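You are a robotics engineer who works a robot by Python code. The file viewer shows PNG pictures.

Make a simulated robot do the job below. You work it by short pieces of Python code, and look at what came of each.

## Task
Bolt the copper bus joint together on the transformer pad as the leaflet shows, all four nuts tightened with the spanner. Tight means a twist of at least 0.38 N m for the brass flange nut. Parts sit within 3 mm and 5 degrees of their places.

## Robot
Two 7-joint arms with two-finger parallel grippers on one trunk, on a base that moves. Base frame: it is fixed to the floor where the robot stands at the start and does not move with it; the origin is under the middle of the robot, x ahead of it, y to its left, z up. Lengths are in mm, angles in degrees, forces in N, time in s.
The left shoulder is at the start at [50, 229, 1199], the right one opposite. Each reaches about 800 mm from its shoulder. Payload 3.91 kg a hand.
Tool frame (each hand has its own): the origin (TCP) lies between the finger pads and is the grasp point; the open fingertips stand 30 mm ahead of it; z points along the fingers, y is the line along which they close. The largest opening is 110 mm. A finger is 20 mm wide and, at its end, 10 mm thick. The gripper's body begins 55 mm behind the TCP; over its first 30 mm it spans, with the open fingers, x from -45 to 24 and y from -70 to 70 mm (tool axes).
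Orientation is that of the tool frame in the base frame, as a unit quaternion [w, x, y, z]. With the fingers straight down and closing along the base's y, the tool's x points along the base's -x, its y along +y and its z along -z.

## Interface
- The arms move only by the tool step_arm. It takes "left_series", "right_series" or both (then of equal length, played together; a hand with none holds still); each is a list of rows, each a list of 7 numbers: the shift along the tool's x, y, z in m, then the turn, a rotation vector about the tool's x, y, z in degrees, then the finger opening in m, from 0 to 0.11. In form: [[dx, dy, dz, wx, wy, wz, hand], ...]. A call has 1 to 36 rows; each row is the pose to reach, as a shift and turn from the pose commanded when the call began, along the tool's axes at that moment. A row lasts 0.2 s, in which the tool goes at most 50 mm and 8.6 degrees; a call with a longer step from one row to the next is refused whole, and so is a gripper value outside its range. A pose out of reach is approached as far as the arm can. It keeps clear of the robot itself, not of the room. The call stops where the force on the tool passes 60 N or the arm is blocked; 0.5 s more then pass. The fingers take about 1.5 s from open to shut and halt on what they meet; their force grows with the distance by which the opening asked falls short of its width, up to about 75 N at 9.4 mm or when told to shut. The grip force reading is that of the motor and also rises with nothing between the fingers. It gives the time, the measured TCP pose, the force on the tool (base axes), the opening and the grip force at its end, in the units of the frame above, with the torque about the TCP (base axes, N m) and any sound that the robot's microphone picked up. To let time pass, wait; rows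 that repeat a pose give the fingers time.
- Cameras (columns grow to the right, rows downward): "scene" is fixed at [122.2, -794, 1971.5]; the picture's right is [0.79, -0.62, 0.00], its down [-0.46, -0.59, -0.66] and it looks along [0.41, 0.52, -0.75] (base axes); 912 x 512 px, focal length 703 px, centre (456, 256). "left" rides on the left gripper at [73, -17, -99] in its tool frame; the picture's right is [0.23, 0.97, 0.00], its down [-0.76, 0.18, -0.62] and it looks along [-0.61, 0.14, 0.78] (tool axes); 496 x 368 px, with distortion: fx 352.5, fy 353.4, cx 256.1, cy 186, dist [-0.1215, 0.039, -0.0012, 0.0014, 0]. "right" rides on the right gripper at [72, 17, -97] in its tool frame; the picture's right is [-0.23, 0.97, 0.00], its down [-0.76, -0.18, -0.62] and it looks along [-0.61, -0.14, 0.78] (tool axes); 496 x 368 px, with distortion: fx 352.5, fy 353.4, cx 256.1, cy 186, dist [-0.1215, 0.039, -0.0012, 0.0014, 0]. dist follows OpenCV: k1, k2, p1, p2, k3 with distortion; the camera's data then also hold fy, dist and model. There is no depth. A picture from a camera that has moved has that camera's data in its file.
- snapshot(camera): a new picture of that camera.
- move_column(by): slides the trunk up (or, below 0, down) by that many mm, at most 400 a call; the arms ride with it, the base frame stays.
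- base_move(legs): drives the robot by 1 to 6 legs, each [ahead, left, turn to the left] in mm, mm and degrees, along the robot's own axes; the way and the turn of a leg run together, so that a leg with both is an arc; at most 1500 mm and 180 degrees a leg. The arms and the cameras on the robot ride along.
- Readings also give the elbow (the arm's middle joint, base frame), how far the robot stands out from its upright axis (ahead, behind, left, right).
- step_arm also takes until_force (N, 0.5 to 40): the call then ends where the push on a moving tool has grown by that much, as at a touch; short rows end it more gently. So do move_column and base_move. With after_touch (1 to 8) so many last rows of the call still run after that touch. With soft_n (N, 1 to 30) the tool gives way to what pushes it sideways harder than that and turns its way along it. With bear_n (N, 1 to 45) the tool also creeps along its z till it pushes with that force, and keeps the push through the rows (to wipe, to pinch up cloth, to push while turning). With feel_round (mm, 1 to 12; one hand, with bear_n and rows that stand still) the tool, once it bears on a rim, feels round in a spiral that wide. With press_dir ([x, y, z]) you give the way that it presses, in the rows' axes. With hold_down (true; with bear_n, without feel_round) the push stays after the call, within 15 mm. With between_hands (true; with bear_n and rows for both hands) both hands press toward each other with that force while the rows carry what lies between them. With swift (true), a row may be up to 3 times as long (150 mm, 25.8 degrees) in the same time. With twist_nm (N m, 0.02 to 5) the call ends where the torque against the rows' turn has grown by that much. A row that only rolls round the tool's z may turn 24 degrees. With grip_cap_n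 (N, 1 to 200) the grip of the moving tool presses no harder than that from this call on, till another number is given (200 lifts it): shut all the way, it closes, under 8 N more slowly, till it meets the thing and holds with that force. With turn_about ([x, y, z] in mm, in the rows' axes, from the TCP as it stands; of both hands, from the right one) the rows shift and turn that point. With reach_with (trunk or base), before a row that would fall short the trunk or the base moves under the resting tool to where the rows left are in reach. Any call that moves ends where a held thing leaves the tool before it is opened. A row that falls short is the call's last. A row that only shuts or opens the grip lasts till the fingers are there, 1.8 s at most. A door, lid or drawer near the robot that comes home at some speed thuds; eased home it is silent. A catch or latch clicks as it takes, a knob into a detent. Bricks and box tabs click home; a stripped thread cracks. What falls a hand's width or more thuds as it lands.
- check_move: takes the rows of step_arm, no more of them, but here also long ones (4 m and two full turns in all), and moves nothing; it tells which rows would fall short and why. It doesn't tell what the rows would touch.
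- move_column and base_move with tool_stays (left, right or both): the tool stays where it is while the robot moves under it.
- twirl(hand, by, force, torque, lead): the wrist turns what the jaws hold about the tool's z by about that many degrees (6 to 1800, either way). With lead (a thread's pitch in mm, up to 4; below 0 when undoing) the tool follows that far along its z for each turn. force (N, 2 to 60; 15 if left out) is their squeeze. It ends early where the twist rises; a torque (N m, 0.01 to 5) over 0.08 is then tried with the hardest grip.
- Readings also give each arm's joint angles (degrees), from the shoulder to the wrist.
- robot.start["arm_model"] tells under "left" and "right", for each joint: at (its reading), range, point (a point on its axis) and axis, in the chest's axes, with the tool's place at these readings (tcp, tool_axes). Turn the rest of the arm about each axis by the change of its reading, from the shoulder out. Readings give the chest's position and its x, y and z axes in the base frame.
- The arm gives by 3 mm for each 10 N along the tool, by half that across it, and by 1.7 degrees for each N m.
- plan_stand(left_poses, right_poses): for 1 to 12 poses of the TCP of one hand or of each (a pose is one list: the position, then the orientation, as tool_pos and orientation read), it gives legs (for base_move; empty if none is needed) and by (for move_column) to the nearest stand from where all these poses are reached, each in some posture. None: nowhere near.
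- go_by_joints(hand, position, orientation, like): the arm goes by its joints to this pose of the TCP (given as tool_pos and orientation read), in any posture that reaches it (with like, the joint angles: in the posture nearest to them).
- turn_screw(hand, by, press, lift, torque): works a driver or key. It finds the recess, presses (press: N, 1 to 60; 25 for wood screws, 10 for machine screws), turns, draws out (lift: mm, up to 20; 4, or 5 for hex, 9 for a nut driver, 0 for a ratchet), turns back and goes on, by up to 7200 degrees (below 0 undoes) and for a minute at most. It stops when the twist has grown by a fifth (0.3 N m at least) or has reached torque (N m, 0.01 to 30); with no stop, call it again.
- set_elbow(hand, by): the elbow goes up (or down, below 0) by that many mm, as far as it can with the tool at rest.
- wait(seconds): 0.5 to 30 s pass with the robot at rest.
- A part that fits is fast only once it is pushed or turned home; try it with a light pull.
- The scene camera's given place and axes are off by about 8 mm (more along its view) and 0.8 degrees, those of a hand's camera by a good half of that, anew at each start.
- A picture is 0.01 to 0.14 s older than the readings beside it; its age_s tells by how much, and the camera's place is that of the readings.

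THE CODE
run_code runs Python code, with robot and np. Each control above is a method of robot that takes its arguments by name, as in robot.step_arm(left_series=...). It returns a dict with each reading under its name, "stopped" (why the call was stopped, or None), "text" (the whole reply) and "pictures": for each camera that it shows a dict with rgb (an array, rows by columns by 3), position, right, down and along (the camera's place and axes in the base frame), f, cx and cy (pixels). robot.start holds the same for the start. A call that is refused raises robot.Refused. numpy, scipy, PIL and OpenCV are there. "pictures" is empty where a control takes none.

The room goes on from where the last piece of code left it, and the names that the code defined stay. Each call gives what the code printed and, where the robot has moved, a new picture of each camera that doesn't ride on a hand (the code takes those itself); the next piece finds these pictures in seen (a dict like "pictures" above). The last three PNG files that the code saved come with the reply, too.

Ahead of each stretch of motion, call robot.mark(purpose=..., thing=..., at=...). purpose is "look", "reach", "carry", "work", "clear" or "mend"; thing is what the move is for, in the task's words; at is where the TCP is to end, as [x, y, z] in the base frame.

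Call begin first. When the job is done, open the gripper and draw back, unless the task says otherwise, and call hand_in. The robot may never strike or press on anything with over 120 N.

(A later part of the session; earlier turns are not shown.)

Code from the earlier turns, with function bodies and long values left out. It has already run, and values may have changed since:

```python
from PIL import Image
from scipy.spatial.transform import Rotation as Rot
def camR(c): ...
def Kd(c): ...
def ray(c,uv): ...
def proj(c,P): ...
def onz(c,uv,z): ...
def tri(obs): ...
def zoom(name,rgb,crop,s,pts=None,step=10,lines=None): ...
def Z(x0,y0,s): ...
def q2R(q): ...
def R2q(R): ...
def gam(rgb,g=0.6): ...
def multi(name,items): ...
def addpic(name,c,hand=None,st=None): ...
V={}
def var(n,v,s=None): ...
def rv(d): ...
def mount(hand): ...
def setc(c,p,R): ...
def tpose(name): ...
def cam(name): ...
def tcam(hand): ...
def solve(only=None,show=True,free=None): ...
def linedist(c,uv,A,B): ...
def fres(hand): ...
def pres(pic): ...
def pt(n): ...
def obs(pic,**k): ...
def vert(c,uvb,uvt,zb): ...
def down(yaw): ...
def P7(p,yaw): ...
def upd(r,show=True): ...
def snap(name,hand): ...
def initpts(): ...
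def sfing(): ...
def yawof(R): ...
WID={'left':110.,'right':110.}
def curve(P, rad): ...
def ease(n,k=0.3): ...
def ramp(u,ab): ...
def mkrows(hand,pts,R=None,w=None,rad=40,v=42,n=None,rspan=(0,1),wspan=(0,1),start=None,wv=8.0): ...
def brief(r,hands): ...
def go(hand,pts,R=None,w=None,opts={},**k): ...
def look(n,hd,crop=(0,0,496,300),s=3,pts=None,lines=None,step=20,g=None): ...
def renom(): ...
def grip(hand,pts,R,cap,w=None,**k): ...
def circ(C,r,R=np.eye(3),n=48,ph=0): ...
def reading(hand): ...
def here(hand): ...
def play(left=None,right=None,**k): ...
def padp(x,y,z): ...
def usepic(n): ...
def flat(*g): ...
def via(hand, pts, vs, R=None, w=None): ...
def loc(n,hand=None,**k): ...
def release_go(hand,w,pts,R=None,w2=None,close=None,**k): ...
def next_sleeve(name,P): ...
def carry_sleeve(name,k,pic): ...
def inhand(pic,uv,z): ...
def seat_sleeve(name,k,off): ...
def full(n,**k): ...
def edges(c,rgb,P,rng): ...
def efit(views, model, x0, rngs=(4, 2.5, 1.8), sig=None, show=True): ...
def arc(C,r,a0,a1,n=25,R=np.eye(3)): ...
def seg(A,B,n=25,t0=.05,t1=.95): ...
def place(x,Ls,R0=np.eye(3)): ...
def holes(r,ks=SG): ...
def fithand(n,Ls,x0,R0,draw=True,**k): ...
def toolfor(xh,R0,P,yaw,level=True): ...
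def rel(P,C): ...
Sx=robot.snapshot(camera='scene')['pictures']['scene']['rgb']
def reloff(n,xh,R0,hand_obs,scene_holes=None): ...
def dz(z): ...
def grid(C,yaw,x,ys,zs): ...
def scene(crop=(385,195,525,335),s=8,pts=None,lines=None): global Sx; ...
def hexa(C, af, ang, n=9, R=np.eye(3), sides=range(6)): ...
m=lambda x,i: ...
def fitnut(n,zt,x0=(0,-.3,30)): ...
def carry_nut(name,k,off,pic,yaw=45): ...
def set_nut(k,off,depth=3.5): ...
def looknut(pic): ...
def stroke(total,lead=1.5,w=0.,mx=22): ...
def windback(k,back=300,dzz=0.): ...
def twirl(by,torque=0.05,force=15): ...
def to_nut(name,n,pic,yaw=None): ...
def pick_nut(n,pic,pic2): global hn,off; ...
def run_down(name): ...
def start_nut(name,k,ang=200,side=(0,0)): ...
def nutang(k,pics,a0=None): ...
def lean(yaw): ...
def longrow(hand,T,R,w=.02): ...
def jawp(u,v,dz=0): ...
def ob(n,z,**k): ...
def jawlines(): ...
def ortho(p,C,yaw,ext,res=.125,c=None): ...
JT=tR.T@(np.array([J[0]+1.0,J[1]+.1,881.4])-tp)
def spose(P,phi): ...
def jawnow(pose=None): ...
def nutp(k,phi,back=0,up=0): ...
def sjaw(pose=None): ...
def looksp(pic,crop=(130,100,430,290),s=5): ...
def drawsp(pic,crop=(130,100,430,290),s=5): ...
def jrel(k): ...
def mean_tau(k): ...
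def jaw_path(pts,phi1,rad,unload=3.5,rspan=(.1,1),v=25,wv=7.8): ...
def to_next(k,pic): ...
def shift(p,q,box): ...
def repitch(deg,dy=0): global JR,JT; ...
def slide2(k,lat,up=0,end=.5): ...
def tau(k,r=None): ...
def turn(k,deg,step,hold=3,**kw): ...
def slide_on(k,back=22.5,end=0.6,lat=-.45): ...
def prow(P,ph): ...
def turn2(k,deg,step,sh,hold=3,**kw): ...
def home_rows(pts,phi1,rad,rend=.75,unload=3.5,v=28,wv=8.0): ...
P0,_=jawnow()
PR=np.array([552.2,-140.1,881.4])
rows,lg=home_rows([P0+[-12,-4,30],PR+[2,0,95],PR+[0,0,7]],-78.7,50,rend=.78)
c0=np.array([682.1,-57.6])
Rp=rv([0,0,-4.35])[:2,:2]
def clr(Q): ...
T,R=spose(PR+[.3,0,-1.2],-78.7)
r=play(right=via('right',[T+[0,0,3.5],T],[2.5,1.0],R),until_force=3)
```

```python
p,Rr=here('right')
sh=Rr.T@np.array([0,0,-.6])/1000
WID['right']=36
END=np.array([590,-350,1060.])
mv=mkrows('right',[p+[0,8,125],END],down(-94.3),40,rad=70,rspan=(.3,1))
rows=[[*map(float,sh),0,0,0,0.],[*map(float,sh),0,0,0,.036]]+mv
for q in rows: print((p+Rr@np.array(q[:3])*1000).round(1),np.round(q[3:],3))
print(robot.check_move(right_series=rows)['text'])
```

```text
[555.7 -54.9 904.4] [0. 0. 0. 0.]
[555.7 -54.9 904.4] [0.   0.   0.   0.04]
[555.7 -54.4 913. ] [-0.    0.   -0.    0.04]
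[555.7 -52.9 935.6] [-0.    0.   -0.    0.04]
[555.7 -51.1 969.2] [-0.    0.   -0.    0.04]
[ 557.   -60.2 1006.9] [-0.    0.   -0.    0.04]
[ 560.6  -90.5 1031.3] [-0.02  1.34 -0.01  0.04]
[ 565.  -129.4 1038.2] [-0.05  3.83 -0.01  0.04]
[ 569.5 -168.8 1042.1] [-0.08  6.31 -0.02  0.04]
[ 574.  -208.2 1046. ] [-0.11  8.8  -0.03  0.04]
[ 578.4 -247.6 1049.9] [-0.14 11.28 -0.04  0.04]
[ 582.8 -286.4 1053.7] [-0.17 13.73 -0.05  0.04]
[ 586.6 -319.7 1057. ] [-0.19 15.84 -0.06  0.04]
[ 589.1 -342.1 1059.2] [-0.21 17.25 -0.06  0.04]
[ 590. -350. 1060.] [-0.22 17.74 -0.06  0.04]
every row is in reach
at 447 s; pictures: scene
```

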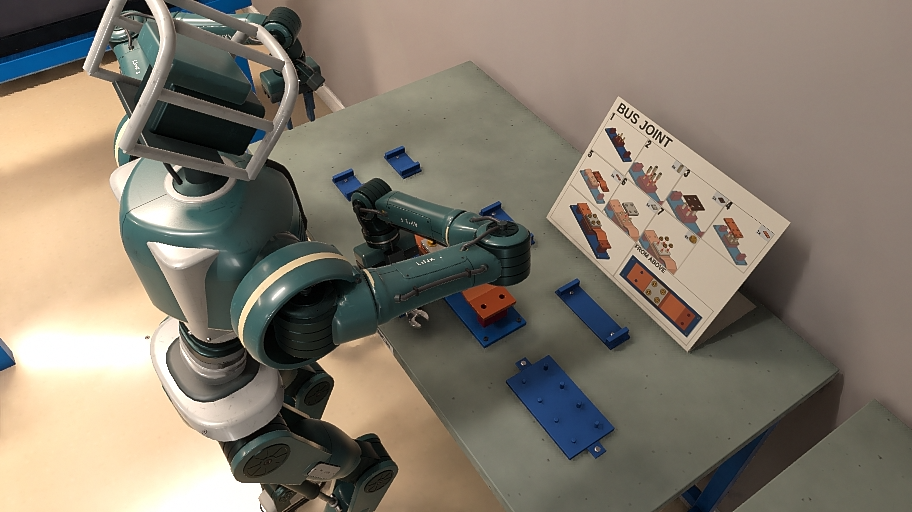

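```python
END=np.array([590,-430,1030.])
WID['right']=36
mv=mkrows('right',[p+[0,8,115],END],down(-94.3),40,rad=70,rspan=(.3,1))
rows=[[*map(float,sh),0,0,0,0.],[*map(float,sh),0,0,0,.036]]+mv
t=robot.check_move(right_series=rows)['text'];print(t)
if 'every row is in reach' in t:
    robot.mark(purpose='clear',thing='spanner',at=[float(x) for x in END])
    r=play(right=rows);print(r['text'])
    scene((330,185,540,360),7)
```

```text
every row is in reach
  innov [-4.42  1.58  2.15] [-0.3   0.18 -0.18]
t 451.2 stopped None ["right joints allow a turn about the tool's z of: [230.0, -110.0]"]
  right [ 588.89 -429.6  1030.54] yaw -94.34 tilt [-0.05 -0.08] read [585.4, -428.9, 1031.9] F [-0.1, -0.7, 0.2] T [0.0, -0.01, -0.01] w 38.6 g 0.0 q [100.2, 94.4, -94.9, 119.7, -88.2, 95.2, -59.9]
t: 451.2
left_tool_pos: [591.2, 329.1, 1070.2]
left_orientation: [0.0, -0.679, 0.735, 0.002]
left_force: [-0.2, -0.4, -0.5]
left_ft_torque: [-0.01, 0.02, -0.03]
left_width: 40.2
left_finger_force: 0.1
left_joint angles: [114.4, 80.7, -102.8, 127.6, -80.1, 96.8, -47.7]
left_elbow: [370.3, 533.5, 1221.9]
right_tool_pos: [585.4, -428.9, 1031.9]
right_orientation: [0.001, 0.734, 0.679, -0.004]
right_force: [-0.1, -0.7, 0.2]
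right_ft_torque: [0.0, -0.01, -0.01]
right_width: 38.6
right_finger_force: 0.0
right_joint angles: [100.2, 94.4, -94.9, 119.7, -88.2, 95.2, -59.9]
right_elbow: [307.3, -539.3, 1195.1]
right joints allow a turn about the tool's z of: [230.0, -110.0]
trunk travel left (down, up): [-418.0, 85.0]
robot x, y, heading: [261.3, 3.8, 0.3]
stands out: [390.0, 295.0, 596.0, 599.0]
chest position: [259.7, 0.6, 1197.4]
chest axes: [[1.0, 0.003, 0.0], [-0.003, 1.0, 0.0], [0.0, 0.0, 1.0]]
at 451 s; pictures: scene, s.png
```

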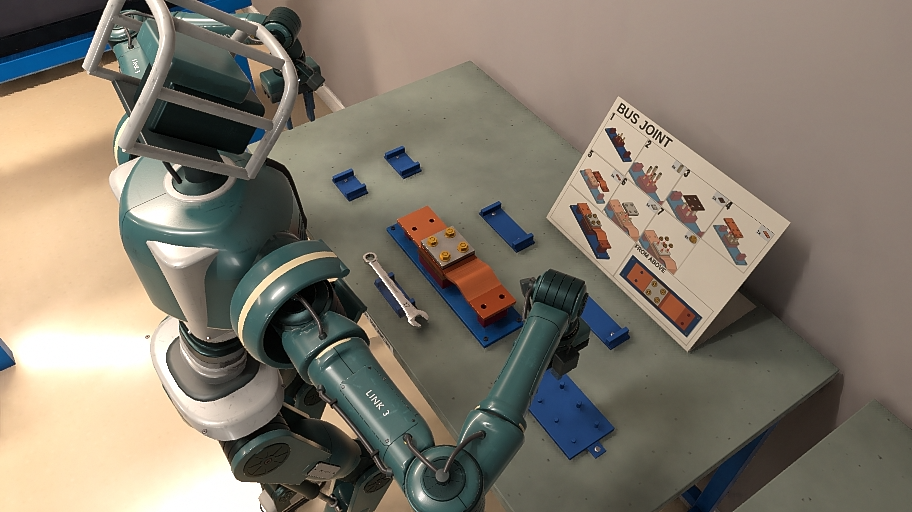

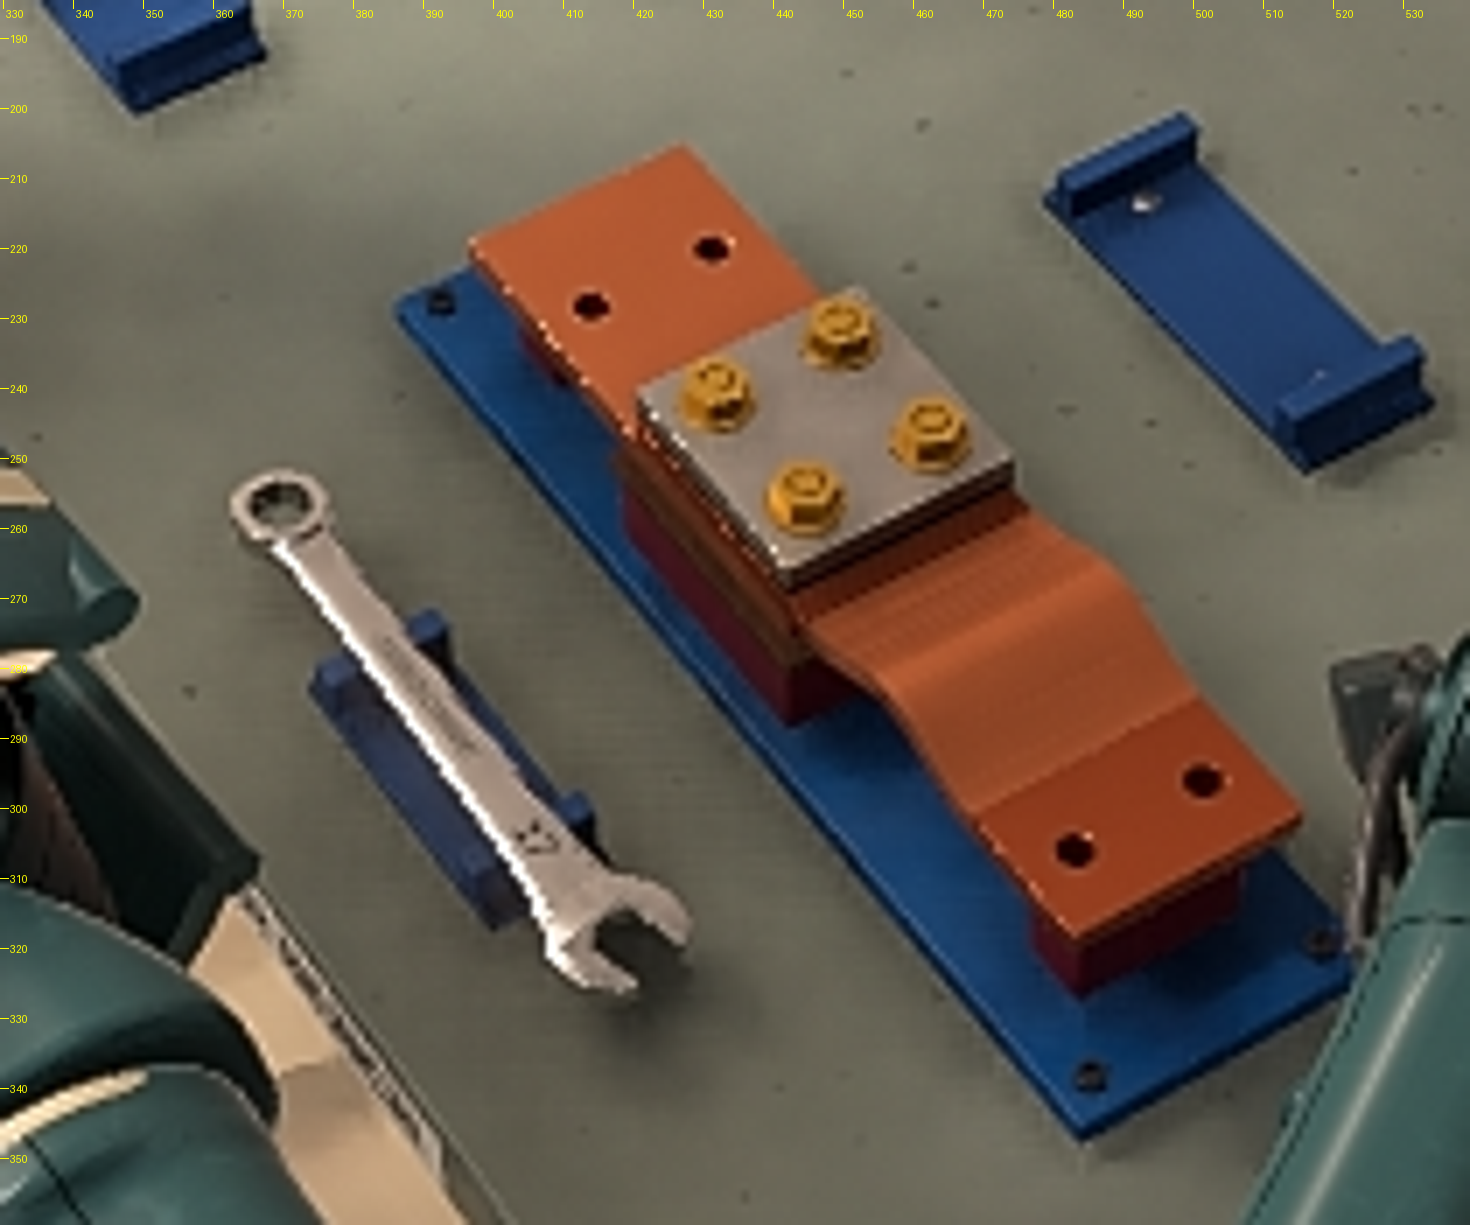

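```python
S0=robot.start['pictures']['scene']['rgb']
c=(320,130,660,470)
Image.fromarray(np.hstack([np.array(Image.fromarray(x).crop(c).resize((1020,1020),Image.BICUBIC)) for x in (S0,Sx)])).save('cmp.png')
import cv2
H=cv2.getPerspectiveTransform(np.float32([[618,96],[790,223],[689,351],[547,218]]),np.float32([[0,0],[1400,0],[1400,1000],[0,1000]]))
Image.fromarray(cv2.warpPerspective(Sx,H,(1400,1000),flags=cv2.INTER_CUBIC)).save('leaf.png')
```

```text
at 451 s; pictures: leaf.png
```

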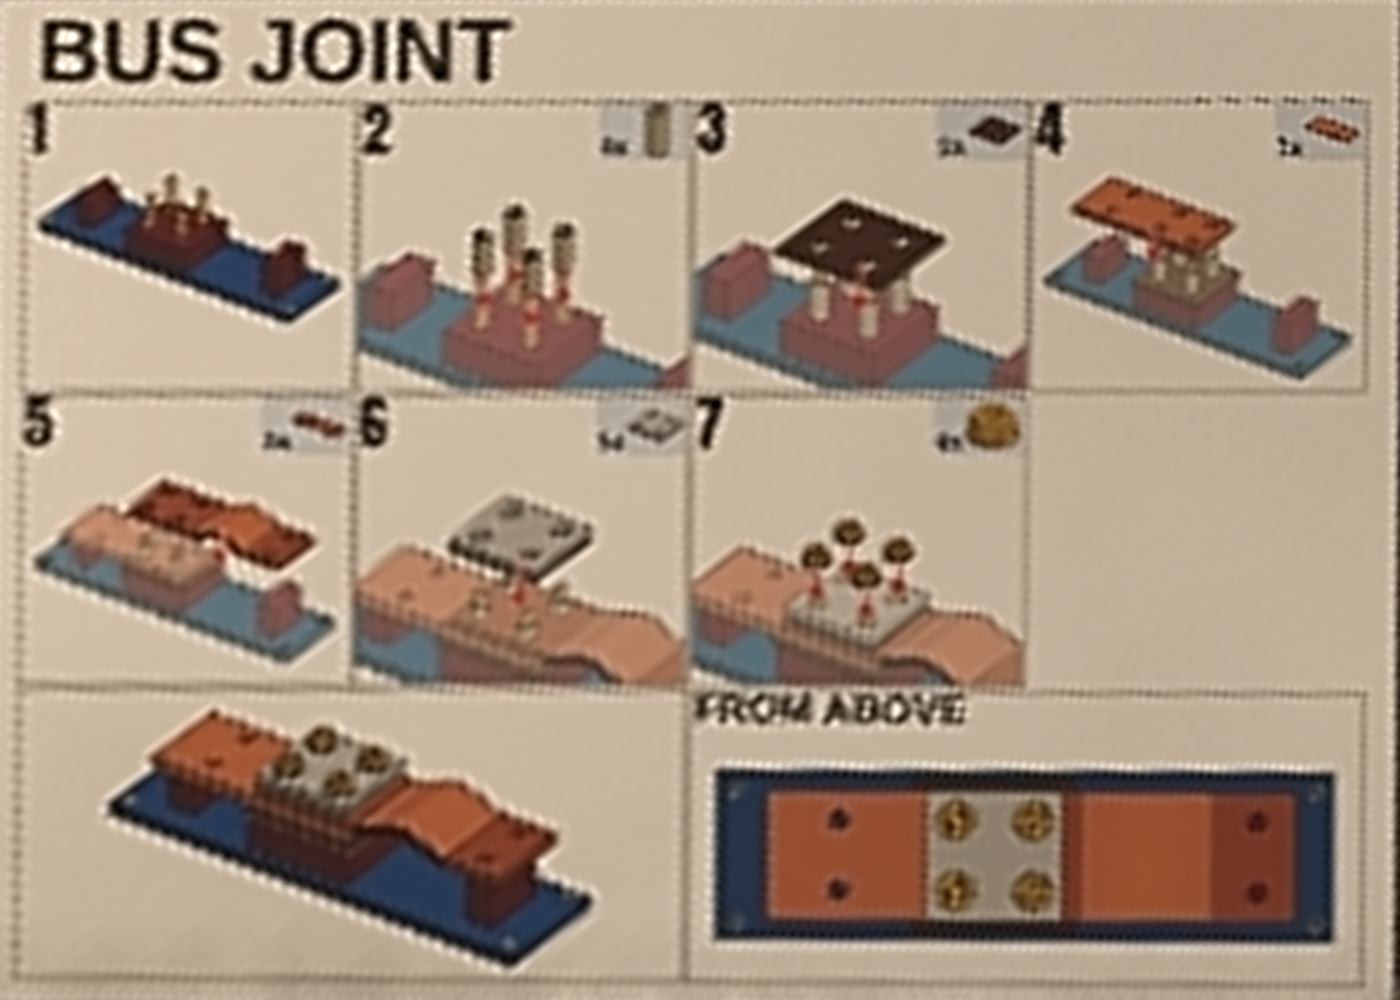

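```python
Image.fromarray(np.hstack([np.array(Image.fromarray(x).crop(c).resize((780,780),Image.BICUBIC)) for x in (S0,Sx)])).save('cmp2.png')
```

```text
at 451 s; pictures: cmp2.png
```

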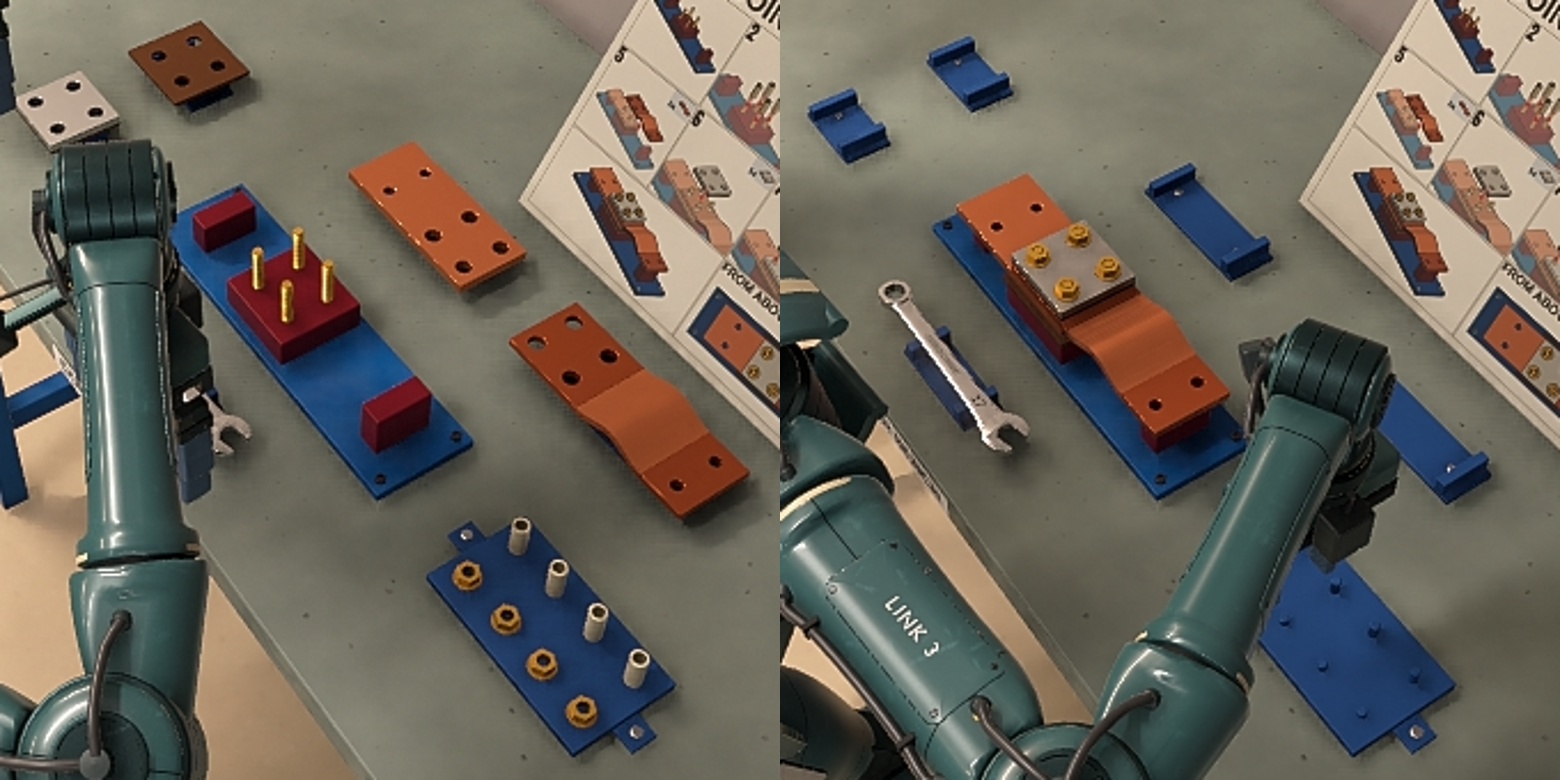

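Request:
hand_in()

```text
Handed in.
```

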